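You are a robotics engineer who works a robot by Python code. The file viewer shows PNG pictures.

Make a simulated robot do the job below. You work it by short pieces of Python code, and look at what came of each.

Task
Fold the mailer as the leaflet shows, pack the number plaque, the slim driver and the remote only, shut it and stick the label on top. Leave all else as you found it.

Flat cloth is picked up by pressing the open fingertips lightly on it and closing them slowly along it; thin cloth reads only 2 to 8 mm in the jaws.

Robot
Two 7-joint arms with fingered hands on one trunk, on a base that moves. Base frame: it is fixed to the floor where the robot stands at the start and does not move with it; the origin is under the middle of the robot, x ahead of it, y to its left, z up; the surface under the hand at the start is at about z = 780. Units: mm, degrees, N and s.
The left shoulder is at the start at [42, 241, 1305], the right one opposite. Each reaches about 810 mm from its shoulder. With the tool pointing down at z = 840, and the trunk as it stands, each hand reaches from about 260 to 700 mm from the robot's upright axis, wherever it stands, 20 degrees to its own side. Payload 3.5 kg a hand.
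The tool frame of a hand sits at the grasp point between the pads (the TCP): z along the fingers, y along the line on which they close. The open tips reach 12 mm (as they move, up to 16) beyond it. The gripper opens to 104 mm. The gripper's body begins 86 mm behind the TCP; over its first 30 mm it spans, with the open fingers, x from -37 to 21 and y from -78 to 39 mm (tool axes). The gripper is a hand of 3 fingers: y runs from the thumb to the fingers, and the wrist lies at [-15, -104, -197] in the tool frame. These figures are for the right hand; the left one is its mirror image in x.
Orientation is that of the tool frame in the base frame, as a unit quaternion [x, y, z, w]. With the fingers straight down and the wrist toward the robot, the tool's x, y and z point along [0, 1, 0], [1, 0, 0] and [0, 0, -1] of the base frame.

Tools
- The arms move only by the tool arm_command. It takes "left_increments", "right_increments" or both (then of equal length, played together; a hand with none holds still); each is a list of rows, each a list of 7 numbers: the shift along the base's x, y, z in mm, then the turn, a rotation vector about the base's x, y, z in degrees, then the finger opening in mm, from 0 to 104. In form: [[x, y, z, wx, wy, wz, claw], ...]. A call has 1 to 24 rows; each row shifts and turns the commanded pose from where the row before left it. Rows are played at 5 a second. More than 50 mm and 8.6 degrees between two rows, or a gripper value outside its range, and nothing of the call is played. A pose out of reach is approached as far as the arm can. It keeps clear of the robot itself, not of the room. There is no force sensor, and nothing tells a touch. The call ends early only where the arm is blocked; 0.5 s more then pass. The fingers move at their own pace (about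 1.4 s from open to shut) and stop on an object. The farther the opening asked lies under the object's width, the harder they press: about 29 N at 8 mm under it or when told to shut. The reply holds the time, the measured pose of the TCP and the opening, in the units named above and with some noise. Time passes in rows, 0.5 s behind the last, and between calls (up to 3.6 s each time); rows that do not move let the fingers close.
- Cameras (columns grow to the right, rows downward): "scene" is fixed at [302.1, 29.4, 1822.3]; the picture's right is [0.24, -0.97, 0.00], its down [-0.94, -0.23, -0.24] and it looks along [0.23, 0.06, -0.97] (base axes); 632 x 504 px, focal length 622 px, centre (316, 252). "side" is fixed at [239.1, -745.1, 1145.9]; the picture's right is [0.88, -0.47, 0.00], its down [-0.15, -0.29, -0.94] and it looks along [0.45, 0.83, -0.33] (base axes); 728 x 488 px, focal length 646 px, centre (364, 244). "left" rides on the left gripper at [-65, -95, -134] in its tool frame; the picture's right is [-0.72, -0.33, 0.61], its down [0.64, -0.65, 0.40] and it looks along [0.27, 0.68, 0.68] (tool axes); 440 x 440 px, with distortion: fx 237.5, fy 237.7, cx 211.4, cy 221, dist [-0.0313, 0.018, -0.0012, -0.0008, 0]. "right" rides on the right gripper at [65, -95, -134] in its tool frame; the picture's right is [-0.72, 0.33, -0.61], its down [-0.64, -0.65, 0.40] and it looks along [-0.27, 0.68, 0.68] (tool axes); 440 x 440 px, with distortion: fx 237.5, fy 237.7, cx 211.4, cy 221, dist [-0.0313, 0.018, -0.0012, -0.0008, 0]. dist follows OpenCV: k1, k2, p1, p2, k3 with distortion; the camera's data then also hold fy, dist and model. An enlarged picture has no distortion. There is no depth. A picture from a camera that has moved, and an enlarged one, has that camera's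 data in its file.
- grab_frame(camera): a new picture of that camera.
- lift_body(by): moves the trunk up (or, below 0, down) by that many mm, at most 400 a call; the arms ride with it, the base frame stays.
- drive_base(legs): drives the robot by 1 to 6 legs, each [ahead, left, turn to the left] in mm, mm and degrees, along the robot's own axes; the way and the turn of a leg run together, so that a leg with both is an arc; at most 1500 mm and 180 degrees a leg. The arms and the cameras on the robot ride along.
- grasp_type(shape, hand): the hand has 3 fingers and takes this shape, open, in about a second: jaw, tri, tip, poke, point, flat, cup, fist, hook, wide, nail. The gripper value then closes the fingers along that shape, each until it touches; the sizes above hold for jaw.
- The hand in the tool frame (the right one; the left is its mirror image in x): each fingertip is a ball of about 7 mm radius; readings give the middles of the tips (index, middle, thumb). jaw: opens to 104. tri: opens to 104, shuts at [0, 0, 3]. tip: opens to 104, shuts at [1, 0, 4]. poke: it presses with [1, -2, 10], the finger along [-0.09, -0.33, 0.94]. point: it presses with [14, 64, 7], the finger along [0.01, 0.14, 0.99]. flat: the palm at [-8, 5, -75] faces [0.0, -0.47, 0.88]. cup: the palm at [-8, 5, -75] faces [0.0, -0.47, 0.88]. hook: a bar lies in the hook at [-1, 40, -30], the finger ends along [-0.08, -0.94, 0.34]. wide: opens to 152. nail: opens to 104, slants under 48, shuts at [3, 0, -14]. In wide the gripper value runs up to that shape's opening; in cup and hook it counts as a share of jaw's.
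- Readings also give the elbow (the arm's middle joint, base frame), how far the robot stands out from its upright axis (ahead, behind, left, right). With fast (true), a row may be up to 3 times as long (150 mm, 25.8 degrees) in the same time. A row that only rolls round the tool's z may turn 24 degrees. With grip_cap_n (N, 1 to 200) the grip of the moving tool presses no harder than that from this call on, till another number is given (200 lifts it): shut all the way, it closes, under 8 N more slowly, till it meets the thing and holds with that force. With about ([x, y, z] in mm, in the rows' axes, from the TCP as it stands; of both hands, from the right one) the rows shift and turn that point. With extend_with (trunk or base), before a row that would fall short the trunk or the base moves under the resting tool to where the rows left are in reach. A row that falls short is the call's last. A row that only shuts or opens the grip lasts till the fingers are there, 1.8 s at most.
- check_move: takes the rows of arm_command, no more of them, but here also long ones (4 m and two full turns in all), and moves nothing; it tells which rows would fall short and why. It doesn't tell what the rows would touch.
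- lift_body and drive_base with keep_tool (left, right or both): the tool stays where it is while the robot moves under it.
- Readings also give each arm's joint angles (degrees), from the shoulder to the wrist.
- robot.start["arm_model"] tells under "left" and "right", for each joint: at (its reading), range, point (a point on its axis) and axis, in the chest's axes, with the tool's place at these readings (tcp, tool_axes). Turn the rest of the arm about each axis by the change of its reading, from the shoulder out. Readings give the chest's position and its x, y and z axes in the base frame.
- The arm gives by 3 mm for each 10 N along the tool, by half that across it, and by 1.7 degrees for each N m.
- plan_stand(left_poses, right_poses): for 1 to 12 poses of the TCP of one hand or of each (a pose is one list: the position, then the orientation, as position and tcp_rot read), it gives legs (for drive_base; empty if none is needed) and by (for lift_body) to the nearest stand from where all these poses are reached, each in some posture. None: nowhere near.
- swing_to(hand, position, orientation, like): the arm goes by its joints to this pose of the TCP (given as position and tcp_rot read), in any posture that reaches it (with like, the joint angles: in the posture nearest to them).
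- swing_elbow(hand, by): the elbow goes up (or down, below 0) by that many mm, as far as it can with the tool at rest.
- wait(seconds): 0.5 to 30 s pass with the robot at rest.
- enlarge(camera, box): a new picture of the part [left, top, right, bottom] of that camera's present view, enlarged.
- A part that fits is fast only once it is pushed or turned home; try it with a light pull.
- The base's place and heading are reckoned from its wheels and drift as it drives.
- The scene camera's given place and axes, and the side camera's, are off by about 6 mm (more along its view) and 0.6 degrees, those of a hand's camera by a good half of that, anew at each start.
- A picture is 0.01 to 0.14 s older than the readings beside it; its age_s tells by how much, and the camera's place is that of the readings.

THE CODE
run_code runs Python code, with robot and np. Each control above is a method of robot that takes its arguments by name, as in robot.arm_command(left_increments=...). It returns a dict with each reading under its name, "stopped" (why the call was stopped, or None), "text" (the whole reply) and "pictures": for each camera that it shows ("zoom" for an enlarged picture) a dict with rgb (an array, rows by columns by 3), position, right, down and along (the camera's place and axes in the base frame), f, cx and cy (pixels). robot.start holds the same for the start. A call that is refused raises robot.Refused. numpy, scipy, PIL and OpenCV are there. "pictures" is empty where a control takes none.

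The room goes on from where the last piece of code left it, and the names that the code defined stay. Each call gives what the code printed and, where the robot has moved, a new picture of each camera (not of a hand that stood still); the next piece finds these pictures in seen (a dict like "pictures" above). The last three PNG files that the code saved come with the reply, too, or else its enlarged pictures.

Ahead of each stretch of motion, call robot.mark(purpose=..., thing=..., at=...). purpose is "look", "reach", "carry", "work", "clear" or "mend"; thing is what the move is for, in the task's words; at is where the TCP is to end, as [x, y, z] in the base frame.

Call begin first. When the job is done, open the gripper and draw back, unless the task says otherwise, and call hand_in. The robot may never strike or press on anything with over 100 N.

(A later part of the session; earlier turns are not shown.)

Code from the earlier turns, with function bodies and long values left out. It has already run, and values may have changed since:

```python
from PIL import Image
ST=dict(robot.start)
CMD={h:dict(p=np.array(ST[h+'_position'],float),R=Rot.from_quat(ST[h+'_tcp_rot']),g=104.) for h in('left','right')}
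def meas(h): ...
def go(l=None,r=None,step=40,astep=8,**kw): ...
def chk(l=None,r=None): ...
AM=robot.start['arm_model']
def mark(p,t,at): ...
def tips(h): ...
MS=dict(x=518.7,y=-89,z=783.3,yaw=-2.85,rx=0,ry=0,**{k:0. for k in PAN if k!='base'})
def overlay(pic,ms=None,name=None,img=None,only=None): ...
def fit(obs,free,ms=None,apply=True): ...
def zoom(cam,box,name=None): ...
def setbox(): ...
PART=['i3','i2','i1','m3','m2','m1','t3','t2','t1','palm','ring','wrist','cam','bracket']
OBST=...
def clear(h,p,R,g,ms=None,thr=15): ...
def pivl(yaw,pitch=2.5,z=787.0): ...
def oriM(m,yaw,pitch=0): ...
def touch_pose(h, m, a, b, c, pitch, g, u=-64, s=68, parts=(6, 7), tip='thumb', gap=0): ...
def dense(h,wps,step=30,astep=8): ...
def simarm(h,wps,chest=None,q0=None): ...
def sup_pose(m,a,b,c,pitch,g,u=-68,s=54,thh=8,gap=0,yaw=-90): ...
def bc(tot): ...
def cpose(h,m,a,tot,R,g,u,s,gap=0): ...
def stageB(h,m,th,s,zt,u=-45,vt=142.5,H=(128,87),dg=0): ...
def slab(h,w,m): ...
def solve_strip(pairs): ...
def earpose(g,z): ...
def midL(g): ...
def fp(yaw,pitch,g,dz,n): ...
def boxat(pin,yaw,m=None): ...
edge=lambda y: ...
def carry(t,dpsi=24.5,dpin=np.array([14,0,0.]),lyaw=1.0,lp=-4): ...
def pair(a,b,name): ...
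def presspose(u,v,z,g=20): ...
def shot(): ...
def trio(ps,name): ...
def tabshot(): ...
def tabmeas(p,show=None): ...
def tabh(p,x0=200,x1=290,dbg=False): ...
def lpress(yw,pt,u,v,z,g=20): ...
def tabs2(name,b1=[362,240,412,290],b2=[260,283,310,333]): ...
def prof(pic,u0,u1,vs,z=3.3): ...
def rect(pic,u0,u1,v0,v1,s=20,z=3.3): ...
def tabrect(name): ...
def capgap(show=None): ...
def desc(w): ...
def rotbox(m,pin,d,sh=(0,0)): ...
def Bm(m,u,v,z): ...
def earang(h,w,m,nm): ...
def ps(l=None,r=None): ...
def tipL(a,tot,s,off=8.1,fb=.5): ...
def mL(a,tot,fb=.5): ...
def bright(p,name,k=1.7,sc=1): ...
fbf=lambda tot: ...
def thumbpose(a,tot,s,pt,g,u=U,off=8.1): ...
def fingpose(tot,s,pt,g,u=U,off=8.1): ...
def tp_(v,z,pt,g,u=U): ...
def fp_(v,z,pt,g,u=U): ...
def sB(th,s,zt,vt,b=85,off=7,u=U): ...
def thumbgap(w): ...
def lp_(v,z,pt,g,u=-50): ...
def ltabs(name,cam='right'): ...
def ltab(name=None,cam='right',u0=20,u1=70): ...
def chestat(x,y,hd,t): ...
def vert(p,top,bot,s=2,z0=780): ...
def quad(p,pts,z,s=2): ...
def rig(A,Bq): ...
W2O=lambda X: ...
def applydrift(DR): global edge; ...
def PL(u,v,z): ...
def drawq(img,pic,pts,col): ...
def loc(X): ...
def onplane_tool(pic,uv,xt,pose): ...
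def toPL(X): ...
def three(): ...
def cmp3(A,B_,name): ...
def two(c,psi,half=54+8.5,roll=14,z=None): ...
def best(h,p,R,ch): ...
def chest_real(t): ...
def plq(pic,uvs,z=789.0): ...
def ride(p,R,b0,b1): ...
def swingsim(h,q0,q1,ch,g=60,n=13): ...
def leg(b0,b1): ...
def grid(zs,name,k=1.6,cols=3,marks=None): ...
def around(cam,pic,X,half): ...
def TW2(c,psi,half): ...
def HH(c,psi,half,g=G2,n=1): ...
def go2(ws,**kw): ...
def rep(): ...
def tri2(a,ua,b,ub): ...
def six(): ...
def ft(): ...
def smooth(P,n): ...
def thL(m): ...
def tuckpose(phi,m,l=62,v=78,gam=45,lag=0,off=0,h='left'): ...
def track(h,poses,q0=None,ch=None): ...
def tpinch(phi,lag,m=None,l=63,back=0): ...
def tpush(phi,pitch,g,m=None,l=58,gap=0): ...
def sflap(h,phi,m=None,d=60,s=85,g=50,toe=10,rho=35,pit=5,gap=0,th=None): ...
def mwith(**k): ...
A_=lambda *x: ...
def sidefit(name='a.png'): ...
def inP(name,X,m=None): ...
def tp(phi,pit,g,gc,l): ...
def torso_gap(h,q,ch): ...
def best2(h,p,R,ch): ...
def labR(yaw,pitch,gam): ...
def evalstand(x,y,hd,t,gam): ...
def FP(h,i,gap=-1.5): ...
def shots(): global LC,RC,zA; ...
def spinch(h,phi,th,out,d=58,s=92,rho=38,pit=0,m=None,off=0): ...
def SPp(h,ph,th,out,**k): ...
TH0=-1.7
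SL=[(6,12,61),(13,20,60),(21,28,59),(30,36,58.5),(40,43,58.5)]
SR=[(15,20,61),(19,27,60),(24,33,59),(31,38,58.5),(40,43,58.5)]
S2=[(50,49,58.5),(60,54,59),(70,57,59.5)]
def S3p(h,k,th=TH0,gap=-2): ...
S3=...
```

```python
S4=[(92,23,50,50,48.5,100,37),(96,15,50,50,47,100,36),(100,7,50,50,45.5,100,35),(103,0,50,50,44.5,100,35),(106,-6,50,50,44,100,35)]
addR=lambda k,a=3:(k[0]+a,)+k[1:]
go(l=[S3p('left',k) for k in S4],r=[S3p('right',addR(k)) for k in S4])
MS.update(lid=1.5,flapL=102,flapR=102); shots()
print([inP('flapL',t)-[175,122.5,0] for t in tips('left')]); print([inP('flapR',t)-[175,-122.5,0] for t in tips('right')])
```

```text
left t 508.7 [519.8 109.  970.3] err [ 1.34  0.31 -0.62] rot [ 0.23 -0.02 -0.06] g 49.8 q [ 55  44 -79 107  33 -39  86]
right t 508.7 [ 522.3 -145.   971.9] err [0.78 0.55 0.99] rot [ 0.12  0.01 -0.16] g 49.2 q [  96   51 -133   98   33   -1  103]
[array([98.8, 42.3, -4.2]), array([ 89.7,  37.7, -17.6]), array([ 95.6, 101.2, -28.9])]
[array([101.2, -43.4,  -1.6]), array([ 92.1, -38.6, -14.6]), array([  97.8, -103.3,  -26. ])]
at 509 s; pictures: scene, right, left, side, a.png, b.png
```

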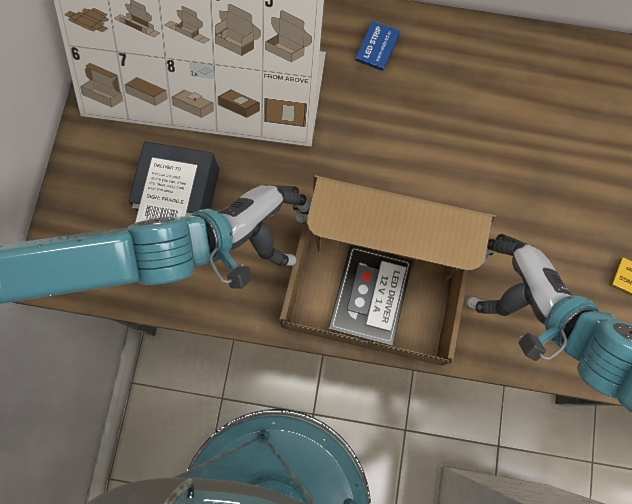

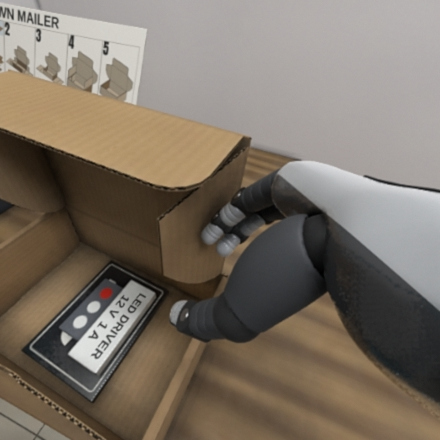

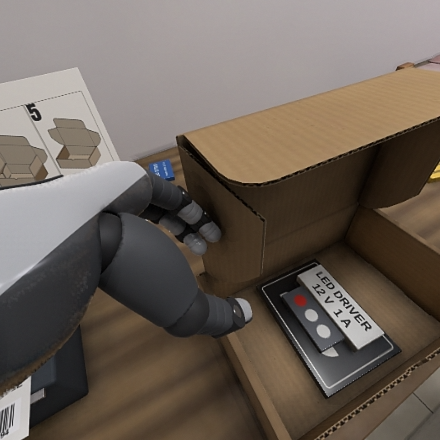

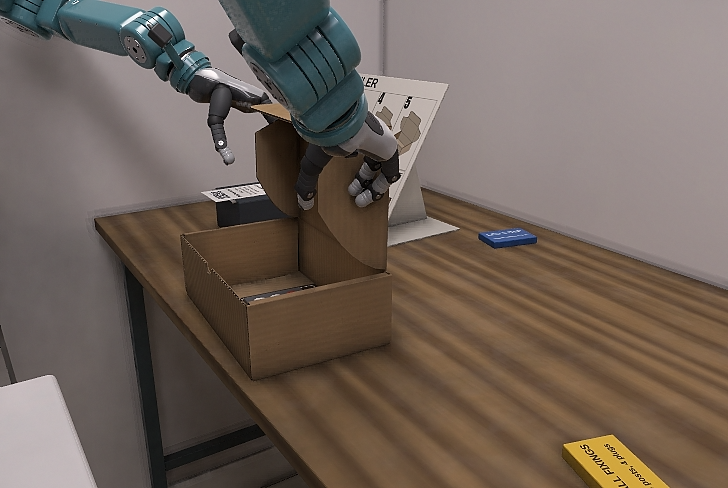

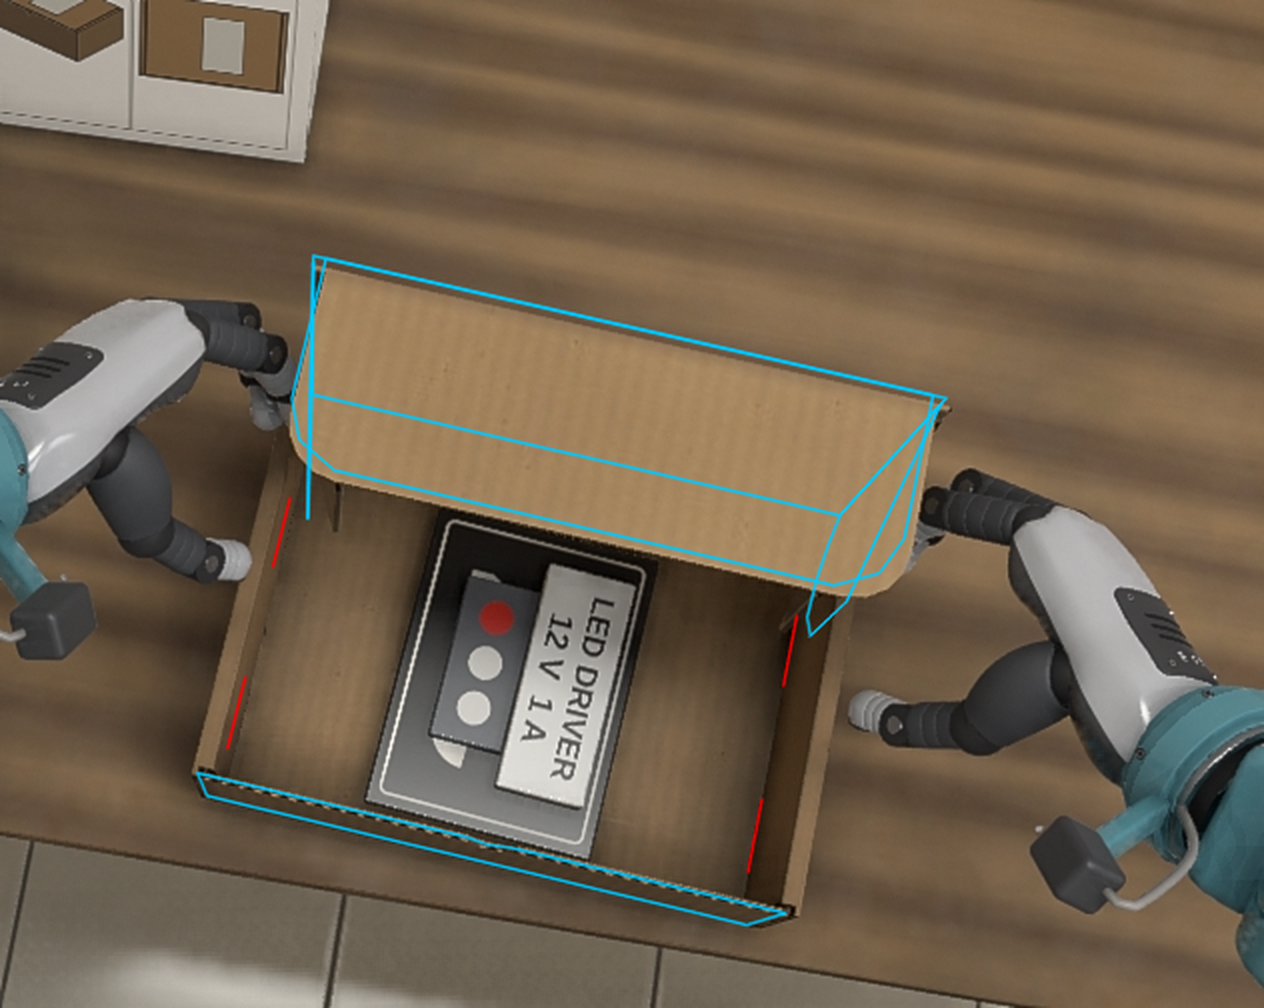

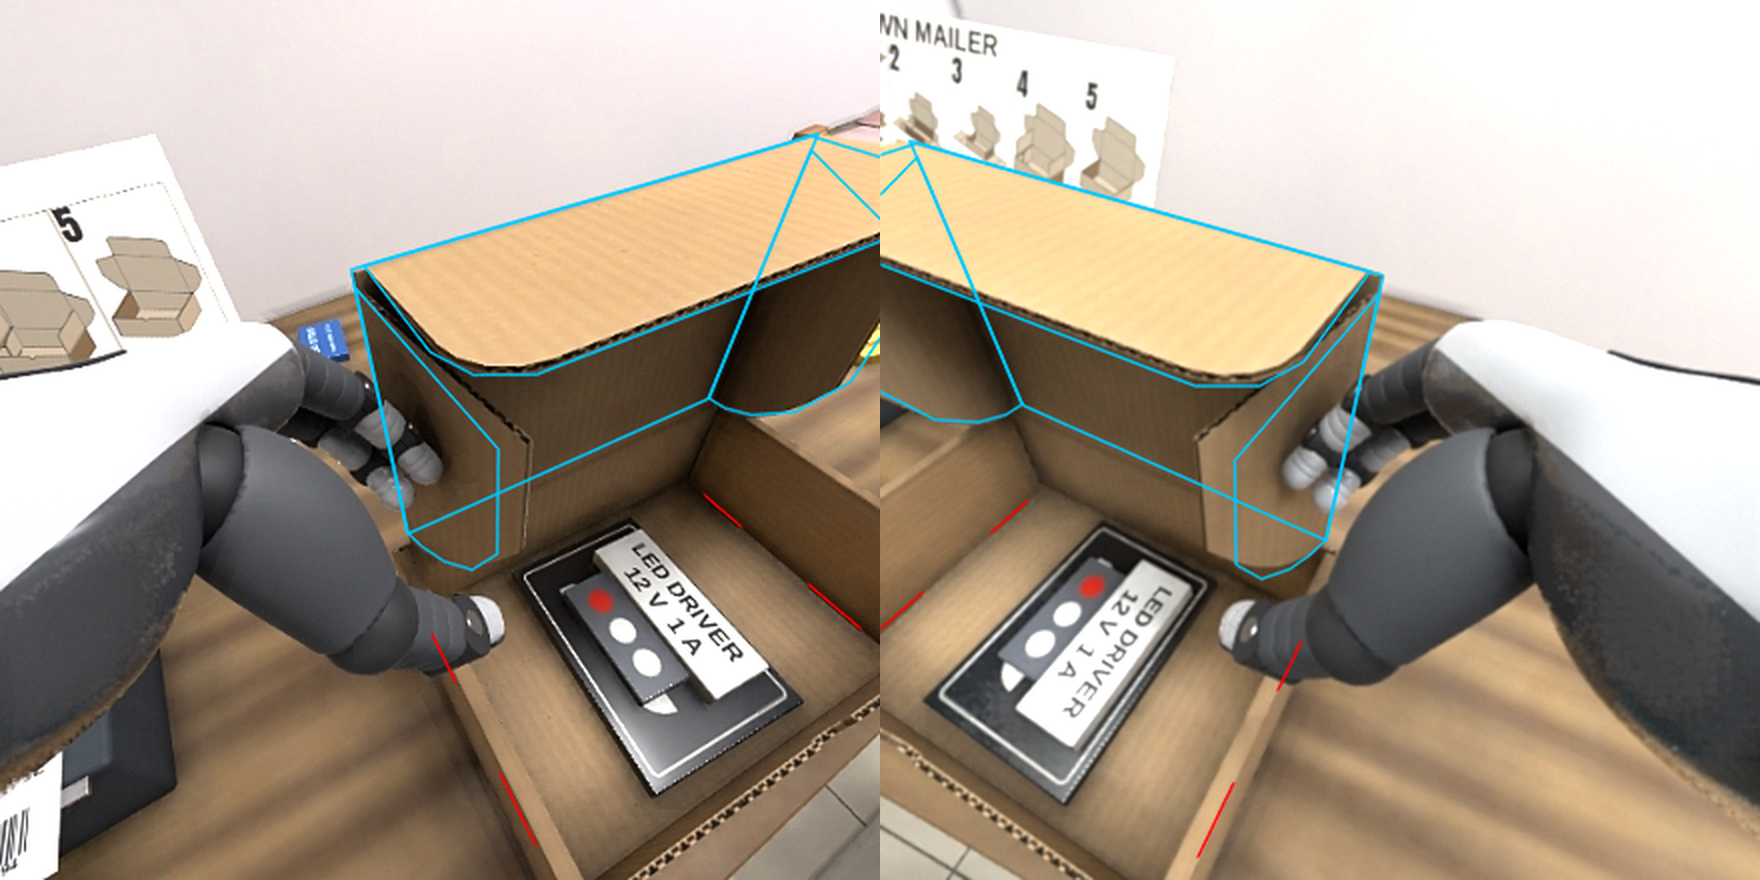

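```python
MS.update(x=500.0,y=-20.3); setbox()
def DRp(h,th,ph,d=44,s=100): return S3p(h,(ph+(2 if h=='right' else 0),-6,50,50,d,s,35),th=th)
mark('work','lid',DRp('right',55,98)[0])
DS=[(3,103),(8,101),(14,100),(20,99),(27,99)]
go(l=[DRp('left',*k) for k in DS],r=[DRp('right',*k) for k in DS])
MS.update(lid=27,flapL=103,flapR=103); shots(); zB=sidefit('c.png')
```

```text
left t 510.5 [474.4 112.9 937.7] err [ 0.48 -0.27 -0.75] rot [ 0.23 -0.02 -0.06] g 49.3 q [ 46  46 -78 112  21 -39  92]
right t 510.5 [ 478.3 -152.2  940.1] err [1.49 0.55 1.65] rot [ 0.13 -0.04 -0.01] g 49.8 q [  82   59 -121  103   26   -6   99]
at 510 s; pictures: scene, right, left, side, a.png, b.png, c.png
```

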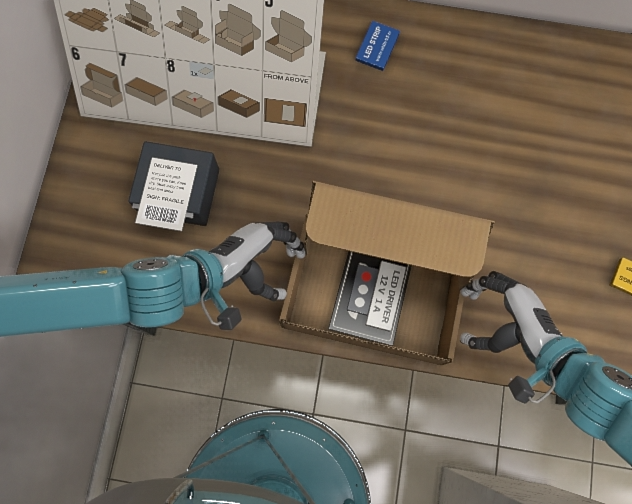

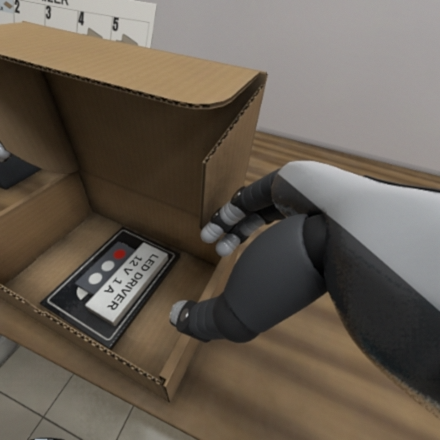

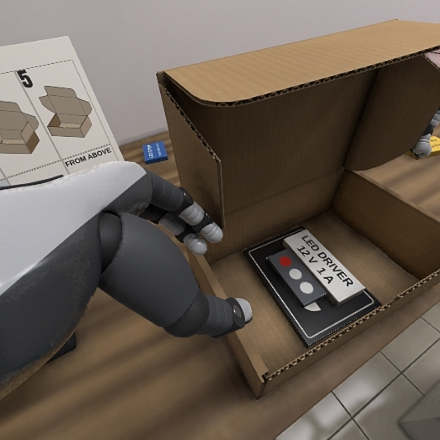

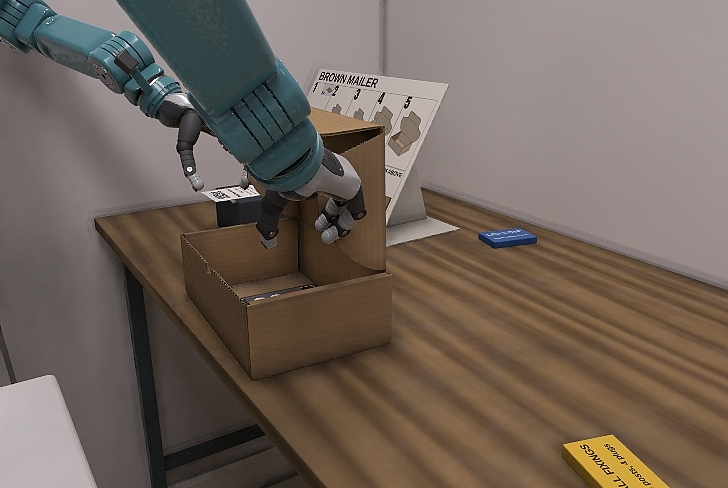

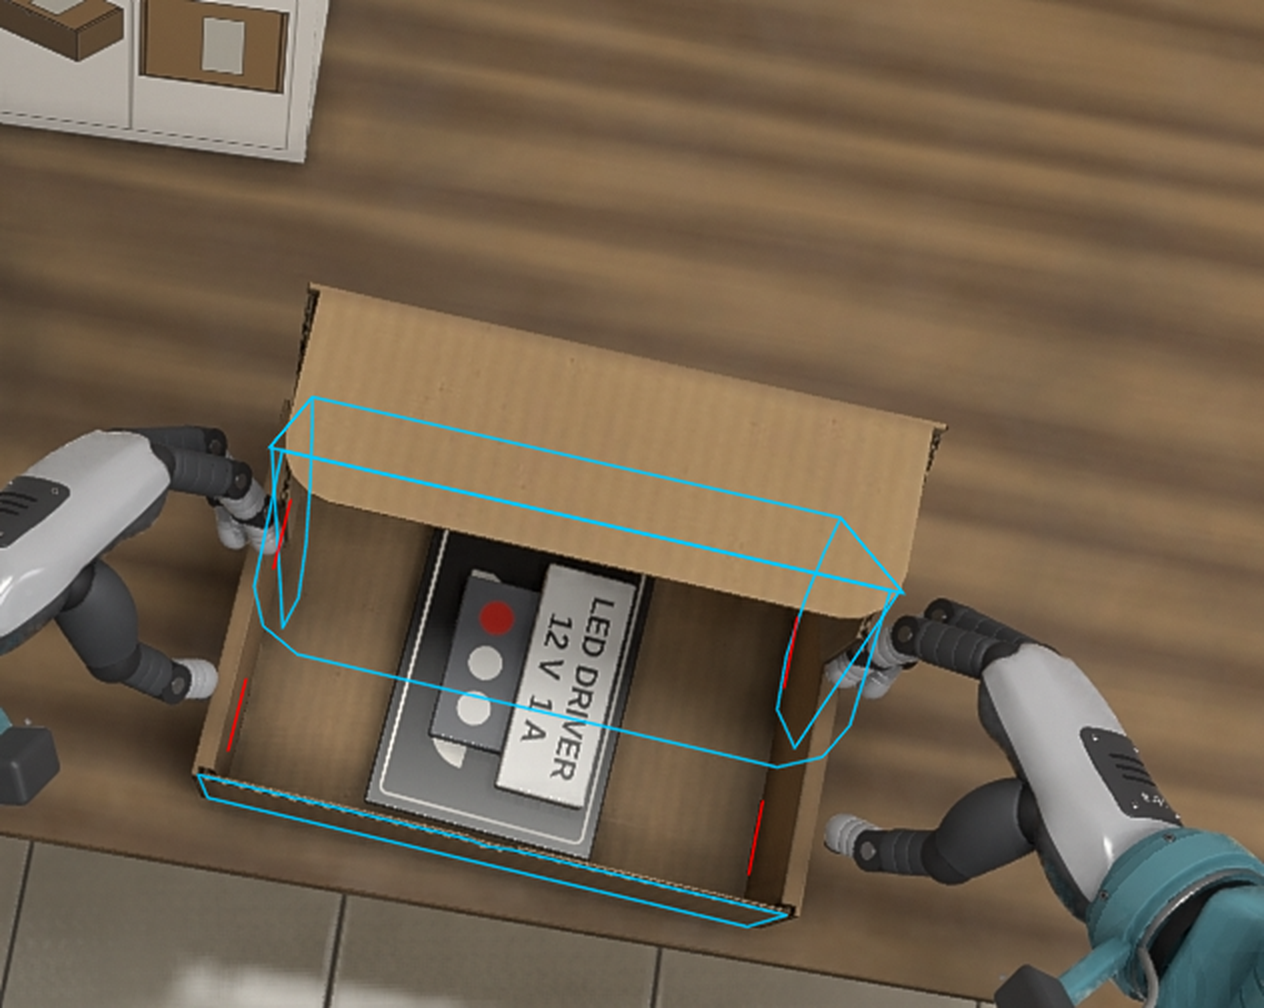

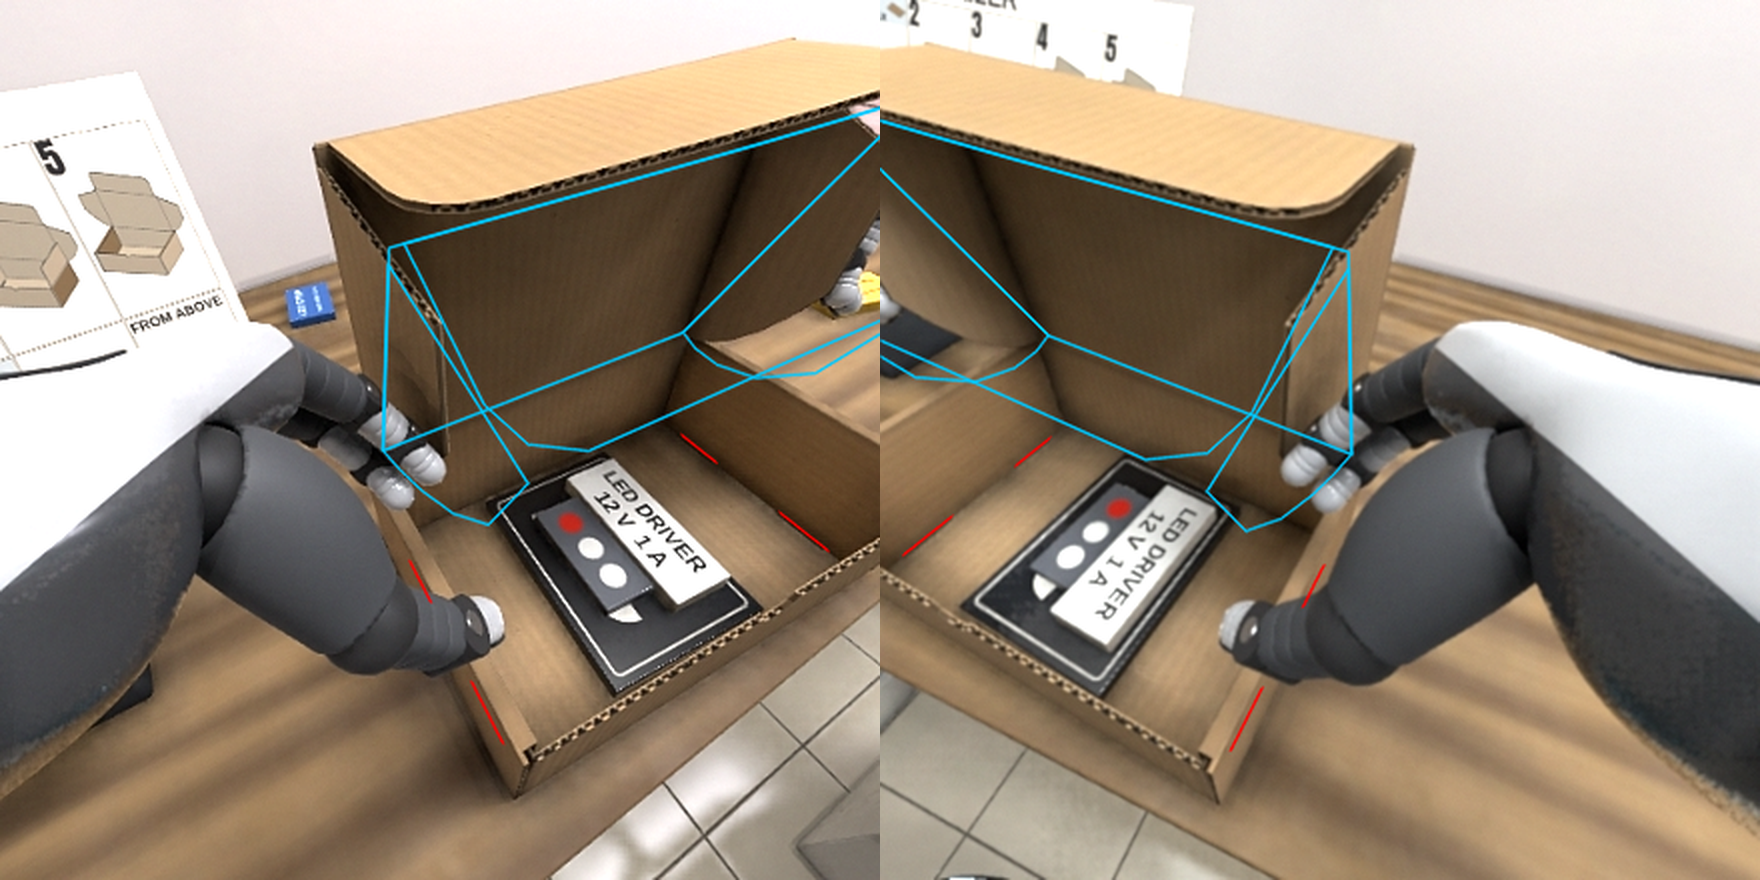

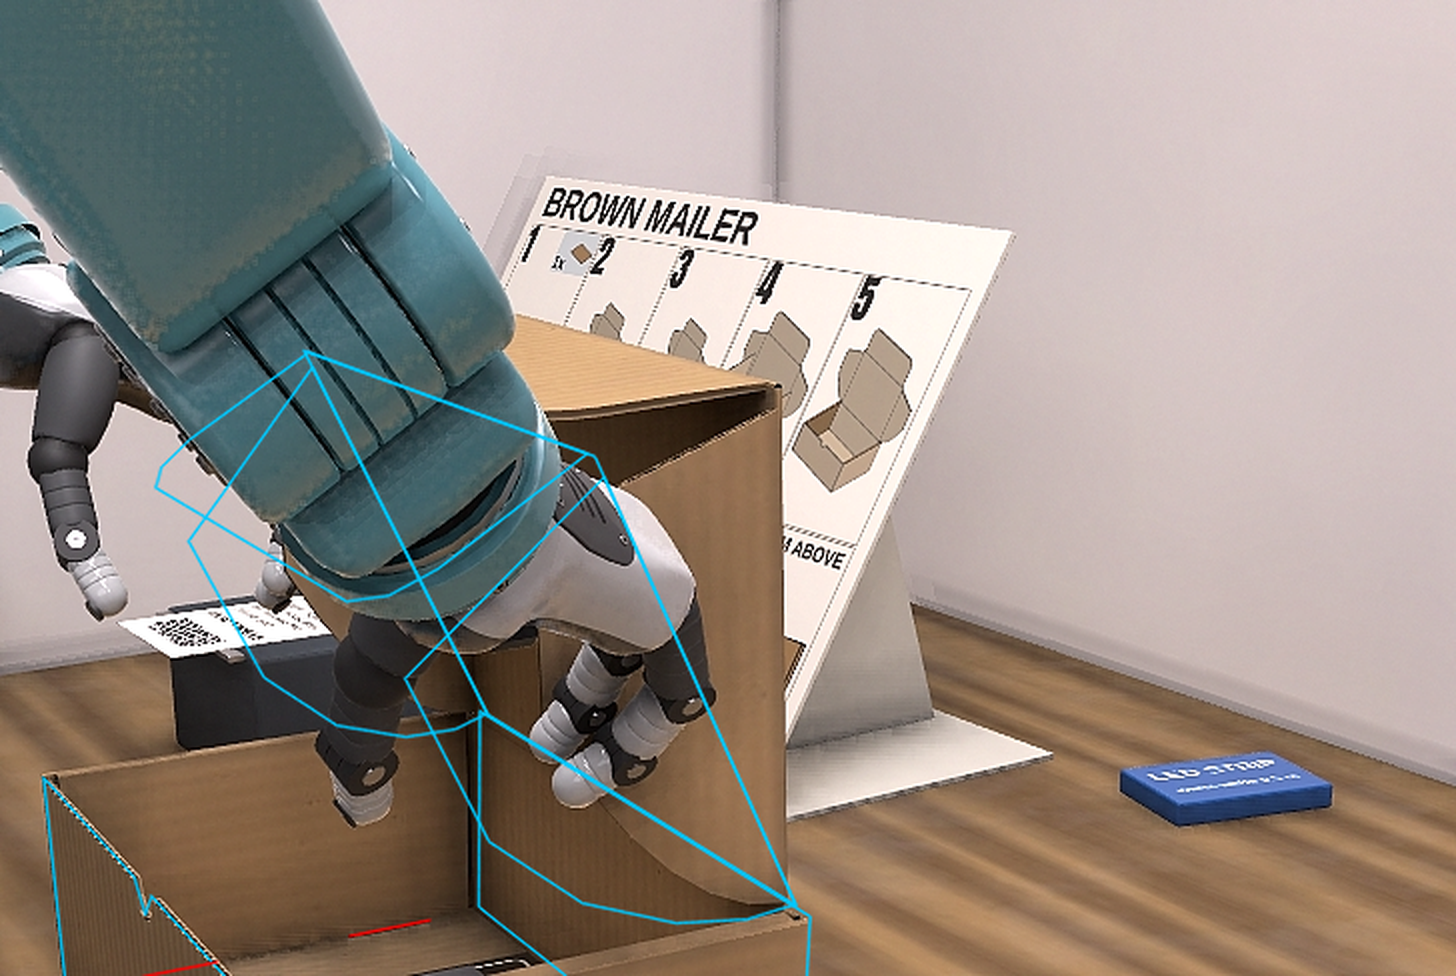

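```python
import inspect
names=[k for k,v in globals().items() if callable(v) and not k.startswith('_') and getattr(v,'__module__',None) in (None,'__main__','builtins') ]
print(len(names)); 
print()
print(MS)
MS['lid']=3.5; MS['flapL']=94; MS['flapR']=94
shots()
```

```text
174
A_ (*x) | B (u, v, z) | Bm (m, u, v, z) | DRp (h, th, ph, d=44, s=100) | FP (h, i, gap=-1.5) | HH (c, psi, half, g=70, n=1) | P1pose (th, thh, pitch, g, rho=135, v=-140, d=11, lift=0) | PL (u, v, z) | PP (name, u, v, w=0, ms=None) | Rf (f) | Rx (a) | Ry (a) | Rz (a) | S3p (h, k, th=-1.7, gap=-2) | SPp (h, ph, th, out, **k) | TW2 (c, psi, half) | W2O (X) | addR (k, a=3) | applydrift (DR) | arm_clear (h, q, chest=None) | around (cam, pic, X, half) | back_pt (th, rho, v, d=11) | bc (tot) | best (h, p, R, ch) | best2 (h, p, R, ch) | boxat (pin, yaw, m=None) | bright (p, name, k=1.7, sc=1) | cab_dist (P) | capgap (show=None) | carry (t, dpsi=24.5, dpin=array([14.,  0.,  0.]), lyaw=1.0, lp=-4) | chest_at (dx, dy, dz, hd=0) | chest_real (t) | chestat (x, y, hd, t) | chk (l=None, r=None) | clear (h, p, R, g, ms=None, thr=15) | cmp3 (A, B_, name) | cpose (h, m, a, tot, R, g, u, s, gap=0) | dense (h, wps, step=30, astep=8) | desc (w) | draw_hand (pic, h, p, R, g, img=None) | drawq (img, pic, pts, col) | ear_path (h, su, R, phis, z=34, r=62, extra={}) | ear_pt (sv, su, phi, r=62, d=16, z=50) | earang (h, w, m, nm) | earpose (g, z) | edge (y) | evalstand (x, y, hd, t, gam) | f (l=None, r=None) | fbf (tot) | find_zoom (M, X) | fingpose (tot, s, pt, g, u=-50, off=8.1) | fit (obs, free, ms=None, apply=True) | fixp (pic, c) | fk (h, q, chest=None) | fp (yaw, pitch, g, dz, n) | fp_ (v, z, pt, g, u=-50) | front_pose (a, pitch, g=60, v=75, rho=70, yaw=-25) | ft () | ftip (h, g) | full (cam) | fx (pic, cam) | go (l=None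, r=None, step=40, astep=8, **kw) | go2 (ws, **kw) | grid (zs, name, k=1.6, cols=3, marks=None) | hand_caps (h, g=104, shape='jaw') | hand_pts (h, p, R, g=104) | hands_gap (l, r) | ik (h, p, R, q0, chest=None, it=60, bias=0.0) | iks (h, p, R, sw, q0, chest=None) | inP (name, X, m=None) | labR (yaw, pitch, gam) | leg (b0, b1) | loc (X) | lp_ (v, z, pt, g, u=-50) | lpress (yw, pt, u, v, z, g=20) | ltab (name=None, cam='right', u0=20, u1=70) | ltabs (name, cam='right') | mL (a, tot, fb=0.5) | mark (p, t, at) | meas (h) | midL (g) | mir (P) | mkrows (h, wps, step=40, astep=8, start=None) | mosaic (cam='scene', n=3) | msw (**k) | mwith (**k) | o2b (c, r) | on_toolx (pic, u, v, x, p, R) | onplane_tool (pic, uv, xt, pose) | onz (p, u, v, z=780) | op (c, r, y0) | ori (yaw=0, pitch=0, roll=0) | oriB (yaw=0, pitch=0, roll=0) | oriM (m, yaw, pitch=0) | ortho (ps, xr, yr, z, s=1.5, grid=50, name=None) | overlay (pic, ms=None, name=None, img=None, only=None) | pad (L, Rr) | pair (a, b, name) | pathclear (h, wps, m, n=4, thr=15) | pdist (name, P, ms) | piv (yaw, pitch=2.5, z=None) | pivl (yaw, pitch=2.5, z=787.0) | play (L=None, Rr=None, check=True, tol=12, **kw) | plq (pic, uvs, z=789.0) | pose (p, R) | presspose (u, v, z, g=20) | prof (pic, u0, u1, vs, z=3.3) | proj (p, X) | projN (p, P) | ps (l=None, r=None) | ptf (name, ms) | push_pose (h, R, g, X, n, panel, m) | quad (p, pts, z, s=2) | ray (p, u, v) | rect (pic, u0, u1, v0, v1, s=20, z=3.3) | rel (h, p, R) | rep () | res (x) | ride (p, R, b0, b1) | rig (A, Bq) | rin (v, z, g=70) | rotbox (m, pin, d, sh=(0, 0)) | sB (th, s, zt, vt, b=85, off=7, u=-50) | save (p, name) | setbox () | sflap (h, phi, m=None, d=60, s=85, g=50, toe=10, rho=35, pit=5, gap=0, th=None) | shot () | shots () | show_pts (pic, pts, r=7, img=None, col=(0, 255,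 0)) | side_pose (h, m, a, b, c, pitch, g, u=-62, s=66, dn=11, dt=0, tip='thumb') | sidefit (name='a.png') | simarm (h, wps, chest=None, q0=None) | six () | slab (h, w, m) | smooth (P, n) | solve_strip (pairs) | spinch (h, phi, th, out, d=58, s=92, rho=38, pit=0, m=None, off=0) | stageB (h, m, th, s, zt, u=-45, vt=142.5, H=(128, 87), dg=0) | sup_pose (m, a, b, c, pitch, g, u=-68, s=54, thh=8, gap=0, yaw=-90) | swing (h, q, dz, chest=None) | swingsim (h, q0, q1, ch, g=60, n=13) | swivel (h, pts) | sync (h) | tabh (p, x0=200, x1=290, dbg=False) | tabmeas (p, show=None) | tabrect (name) | tabs2 (name, b1=[362, 240, 412, 290], b2=[260, 283, 310, 333]) | tabshot () | tcp_for (pt, R, off) | thL (m) | three () | thumb (h, g) | thumbgap (w) | thumbpose (a, tot, s, pt, g, u=-50, off=8.1) | tipL (a, tot, s, off=8.1, fb=0.5) | tips (h) | toB (X) | toPL (X) | torso_gap (h, q, ch) | touch_pose (h, m, a, b, c, pitch, g, u=-64, s=68, parts=(6, 7), tip='thumb', gap=0) | tp (phi, pit, g, gc, l) | tp_ (v, z, pt, g, u=-50) | tpinch (phi, lag, m=None, l=63, back=0) | tpush (phi, pitch, g, m=None, l=58, gap=0) | track (h, poses, q0=None, ch=None) | tri (*obs) | tri2 (a, ua, b, ub) | trio (ps, name) | tuckpose (phi, m, l=62, v=78, gam=45, lag=0, off=0, h='left') | two (c, psi, half=62.5, roll=14, z=None) | upd (r, show=True) | vert (p, top, bot, s=2, z0=780) | zoom (cam, box, name=None) | 
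{'x': 500.0, 'y': -20.3, 'z': 783.3, 'yaw': np.float64(0.6240593404327175), 'rx': 0, 'ry': 0, 'front': np.float64(89.69460550818863), 'back': np.float64(87.55217122769918), 'lid': 27, 'tuck': np.float64(96.27090439907063), 'earFL': 90, 'earBL': 90, 'flapL': 103, 'sideL': 90, 'stripL': 82, 'innerL': 98, 'earFR': 89, 'earBR': 90, 'flapR': 103, 'sideR': 90, 'stripR': 86, 'innerR': 94}
at 510 s; pictures: a.png, b.png
```

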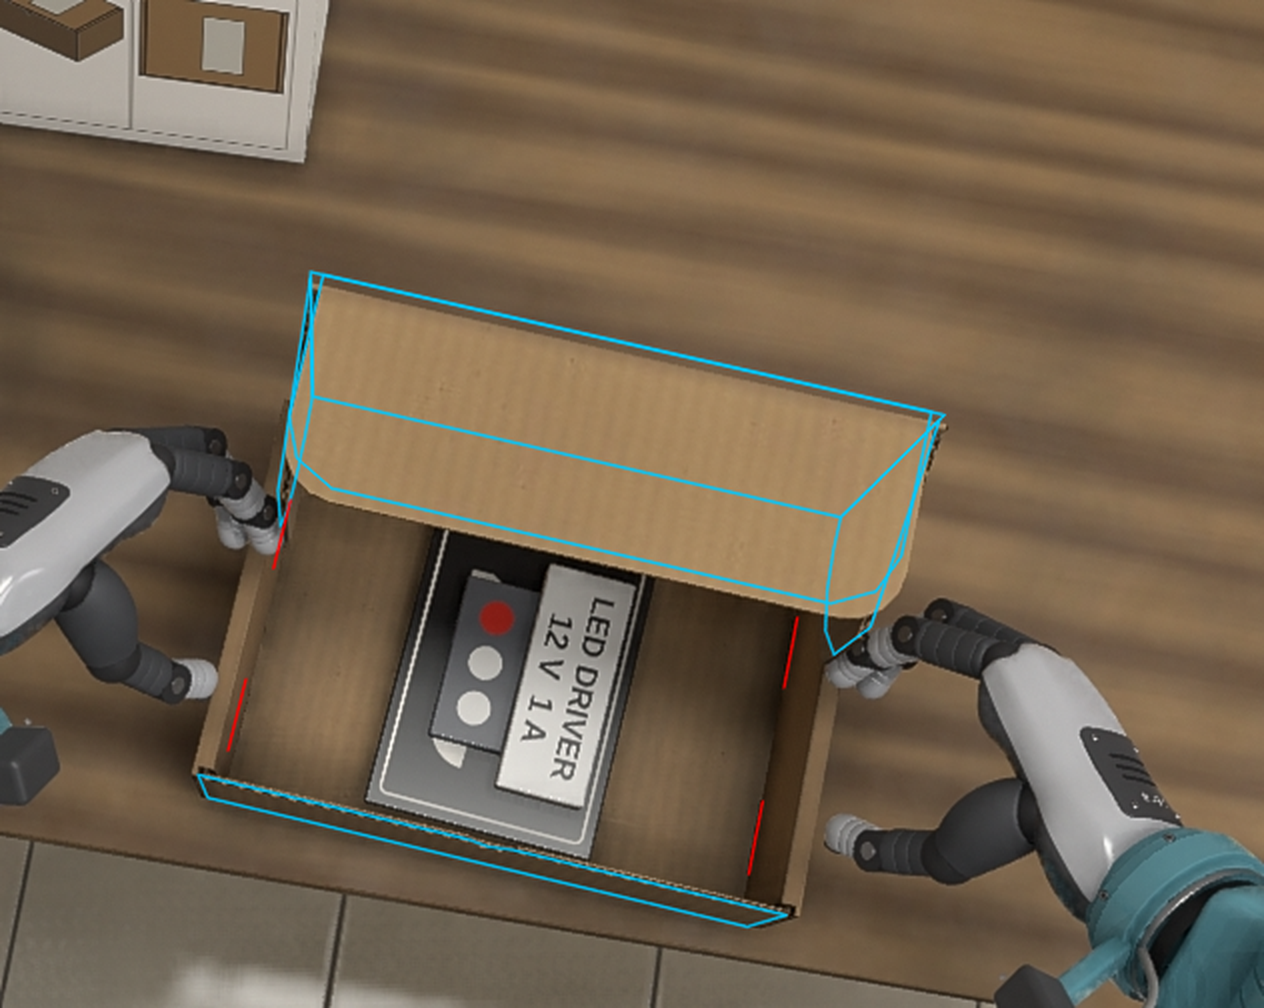

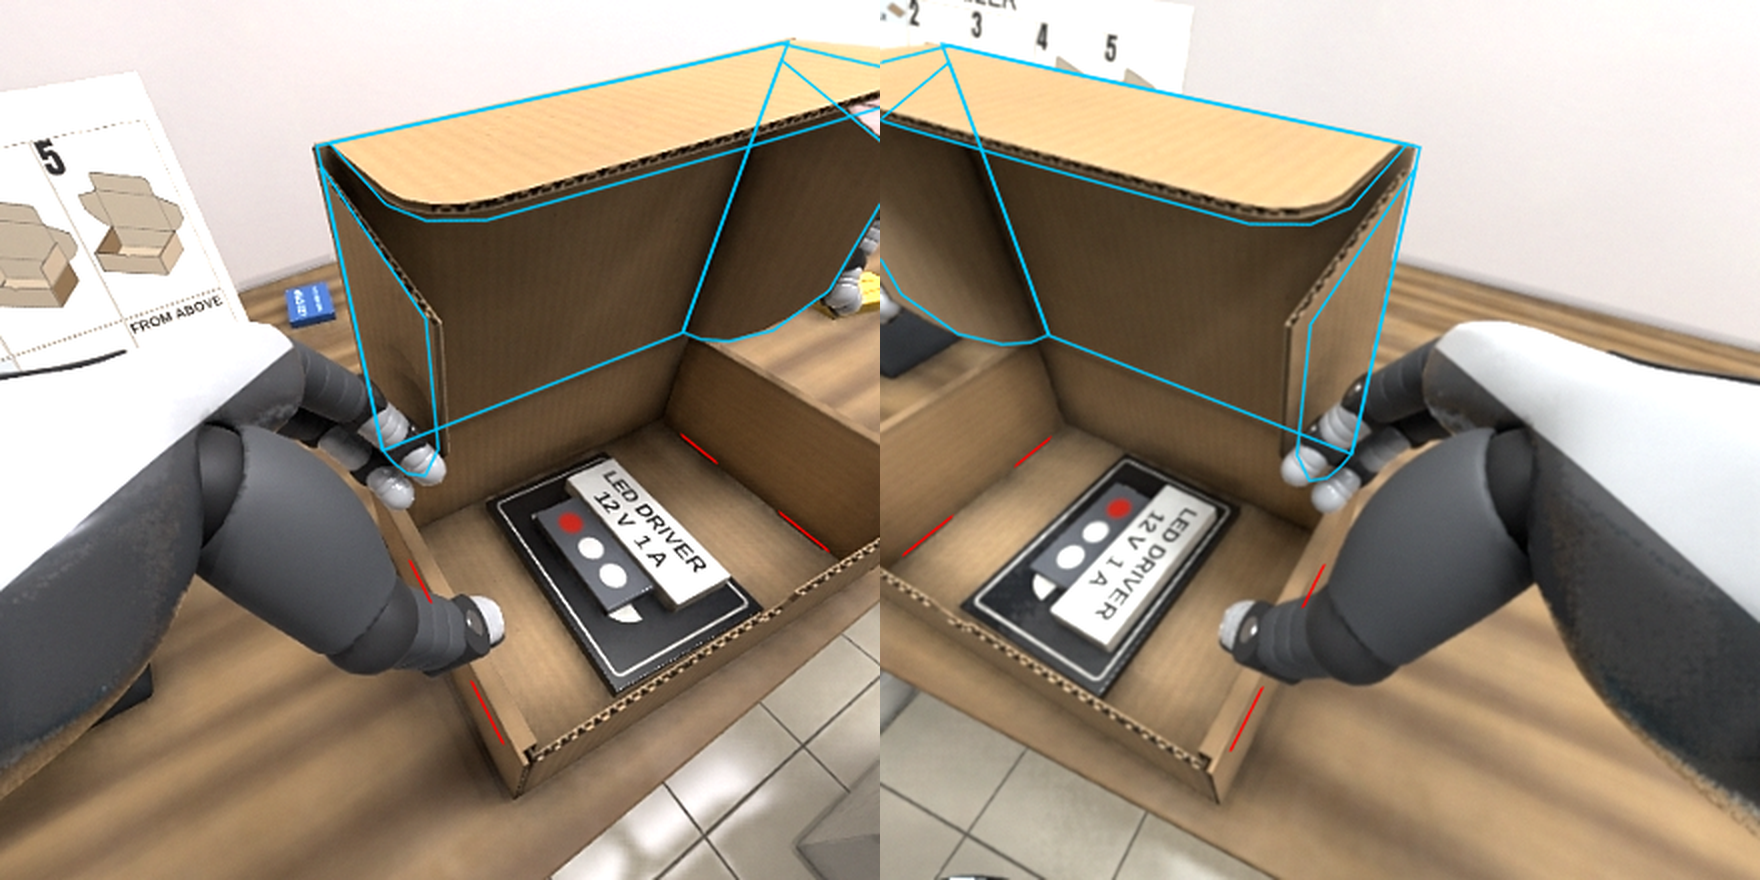

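```python
print(PART); print(OBST); print(tips('left'),tips('right')); print(ST['left_fingertips'],ST['right_fingertips'])
print({k:(np.round(v['p'],1),v['g']) for k,v in CMD.items()})
```

```text
['i3', 'i2', 'i1', 'm3', 'm2', 'm1', 't3', 't2', 't1', 'palm', 'ring', 'wrist', 'cam', 'bracket']
{'printer': ((np.float64(598.1877865014527), np.float64(347.2159624214505), np.float64(816.9999999999998)), (55, 59, 37), np.float64(3.953597654222277)), 'label': ((np.float64(526.1626491914371), np.float64(341.5256552703887), np.float64(853.9999999999998)), (16, 39, 3), np.float64(3.953597654222277)), 'leaflet': ((np.float64(810.1901265982361), np.float64(347.30424315415075), np.float64(929.9999999999998)), (100, 200, 150), np.float64(4.153597654222277)), 'fix': ((np.float64(624.6997882047268), np.float64(-463.90555360785913), np.float64(787.9999999999998)), (30, 55, 9), np.float64(-10.246402345777723)), 'cabinet': ((np.float64(57.49970958790629), np.float64(-649.9276504051207), np.float64(469.9999999999999)), (200, 300, 472), np.float64(4.153597654222277)), 'tabletop': ((np.float64(736.2087666715424), np.float64(14.714605075526986), np.float64(764.9999999999998)), (350, 640, 15), np.float64(4.193597654222278))}
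[array([505.26, 102.58, 937.81]), array([506.59, 116.51, 927.98]), array([442.23, 113.65, 934.91])] [array([ 509.53, -141.1 ,  940.34]), array([ 510.66, -155.15,  931.17]), array([ 445.05, -153.68,  937.94])]
[[-6.1, 31.7, 4.1], [11.0, 31.7, 4.2], [-0.3, -32.1, 3.6]] [[6.2, 32.3, 4.1], [-10.6, 31.8, 3.5], [0.7, -33.2, 3.1]]
{'left': (array([473.9, 113.2, 938.4]), 50.0), 'right': (array([ 476.8, -152.7,  938.4]), 50.0)}
at 510 s; pictures: none, as the robot has not moved
```

```python
zs=sidefit('a.png')
zl=zoom('left',[130,0,430,300]); zr=zoom('right',[10,0,310,300])
print(zl['rgb'].shape,zs['rgb'].shape)
I=Image.new('RGB',(1760,880))
for i,P in enumerate((zl,zr)): I.paste(Image.fromarray(overlay(dict(P,rgb=np.clip(P['rgb']*1.6,0,255)),MS,only=['lid','tuck','flapR','flapL'])).resize((880,880),Image.LANCZOS),(880*i,0))
I.save('b.png')
```

```text
(440, 440, 3) (488, 728, 3)
at 510 s; pictures: a.png, b.png
```

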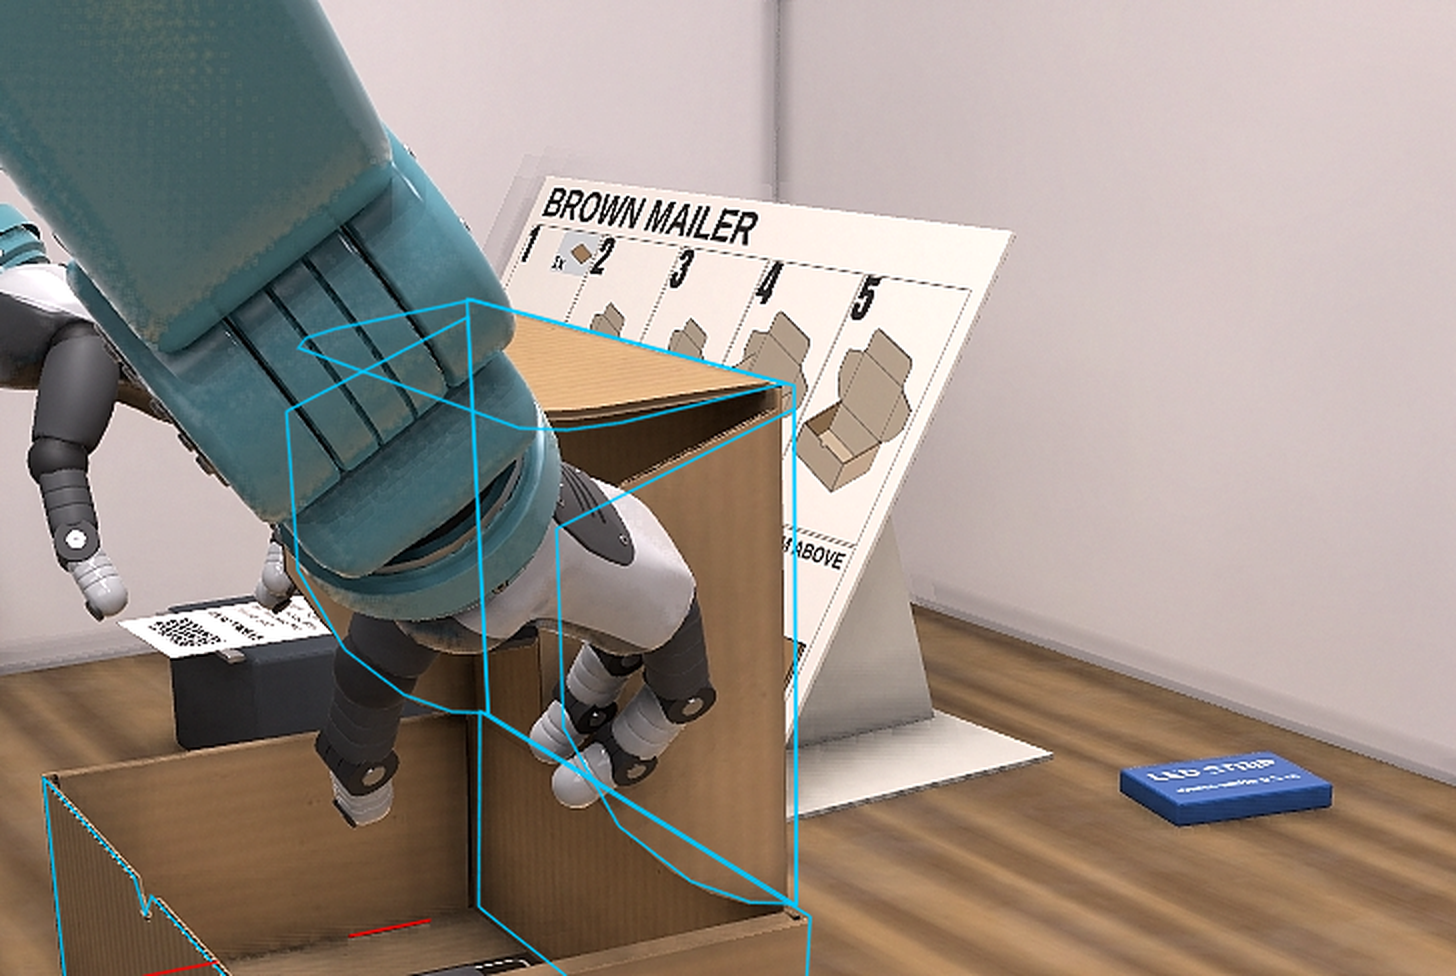

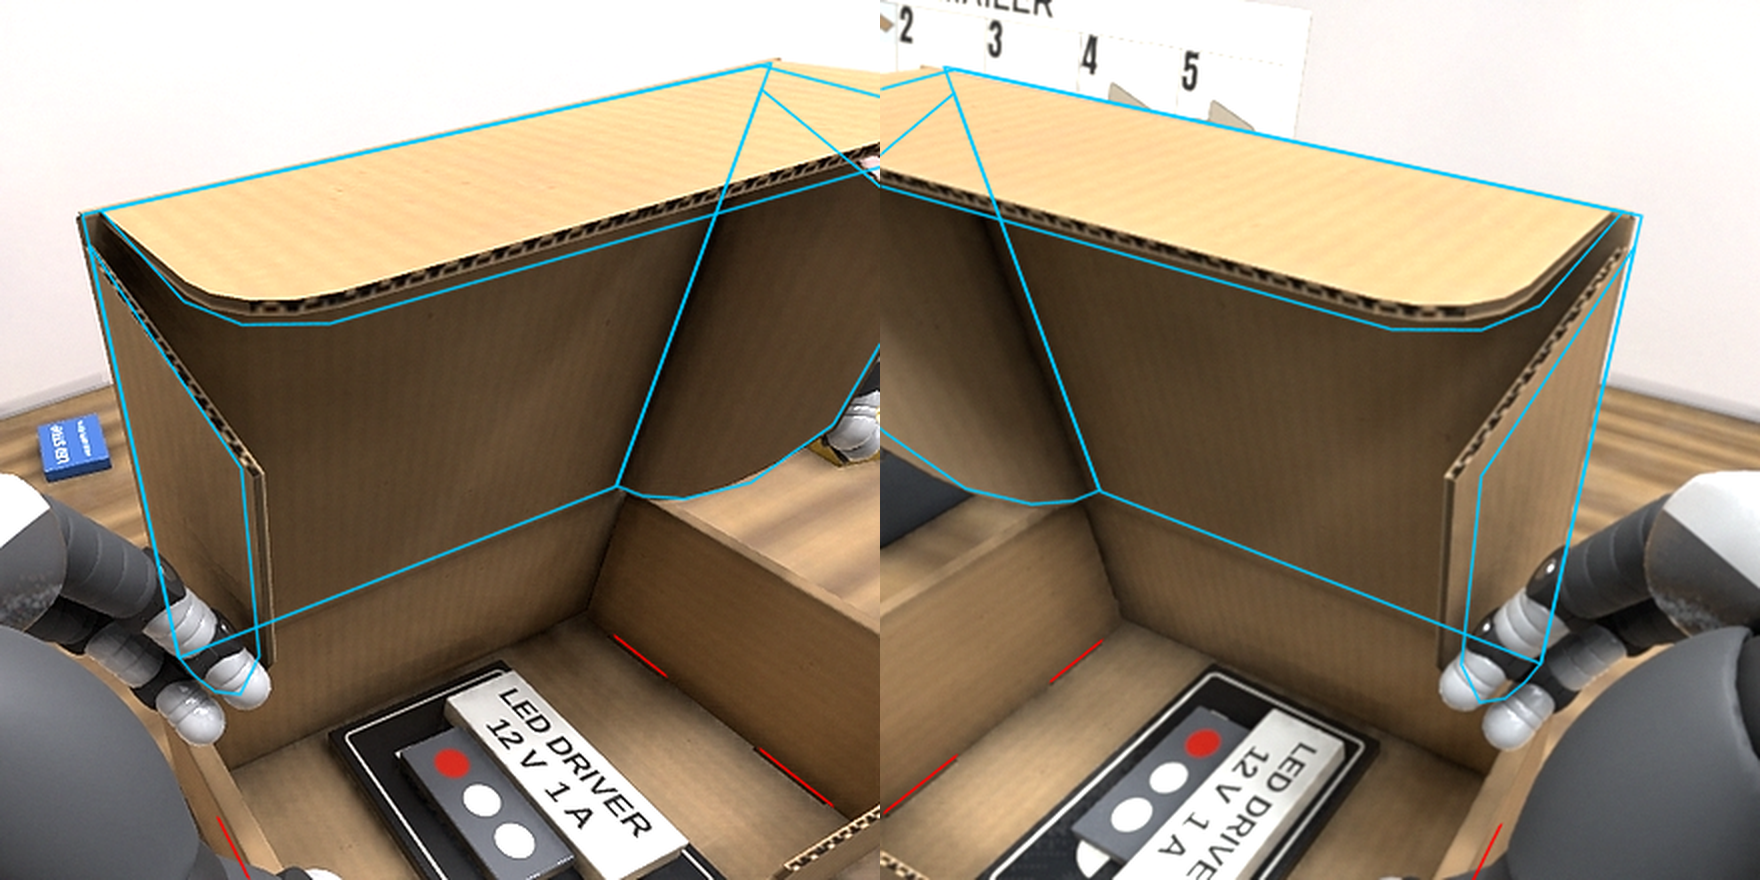

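```python
obs=[(zl,(41,107.5),('lid',344,122.5)),(zl,(386,31),('lid',344,-122.5)),(zl,(132,236.5),('flapL',309,200.7)),(zl,(136,331.5),('flapL',248,201)),(zl,(311,245),('lid',175.5,-122.5)),
(zr,(377,107.5),('lid',344,-122.5)),(zr,(25,33),('lid',344,122.5)),(zr,(281.5,238.5),('flapR',309,-200.7)),(zr,(102.5,248.5),('lid',175.5,122.5)),
(zs,(391.5,194),('lid',344,-122.5)),(zs,(393,452.5),('lid',175.5,-122.5)),(zl,(155,156),('tuck',423.3,95.5)),(zr,(265,158.5),('tuck',423.3,-95.5))]
m=fit(obs,['x','y','yaw','lid','flapL','flapR','tuck'],apply=False)
for h,nm in(('left','flapL'),('right','flapR')):
    print(h,[inP(nm,t,m) for t in tips(h)],clear(h,*meas(h),50,m))
print(AM['left']['range'])
```

```text
{'x': 494.4, 'y': -20.0, 'yaw': 1.1, 'lid': 2.5, 'flapL': 96.1, 'flapR': 98.8, 'tuck': 95.3} res mm [0.86 0.53 1.91 0.95 1.03 0.27 0.29 3.33 1.45 1.63 1.28 5.82 5.58]
left [array([242.7, 200.4,  -8.2]), array([232.8, 197.4, -21.8]), array([239.8, 261.6, -27.1])] flapL/i3-_2 flapL/i2-4 flapL/m3-12
right [array([ 245.2, -200.7,  -11. ]), array([ 236. , -197.7,  -24.7]), array([ 242.8, -263. ,  -32. ])] flapR/i3-1 flapR/i2-7 flapR/m3-15
[[-66.0, 170.0], [-23.0, 147.0], [-147.0, 147.0], [2.0, 144.0], [-164.0, 164.0], [-115.0, 115.0], [-172.0, 172.0]]
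at 510 s; pictures: none, as the robot has not moved
```

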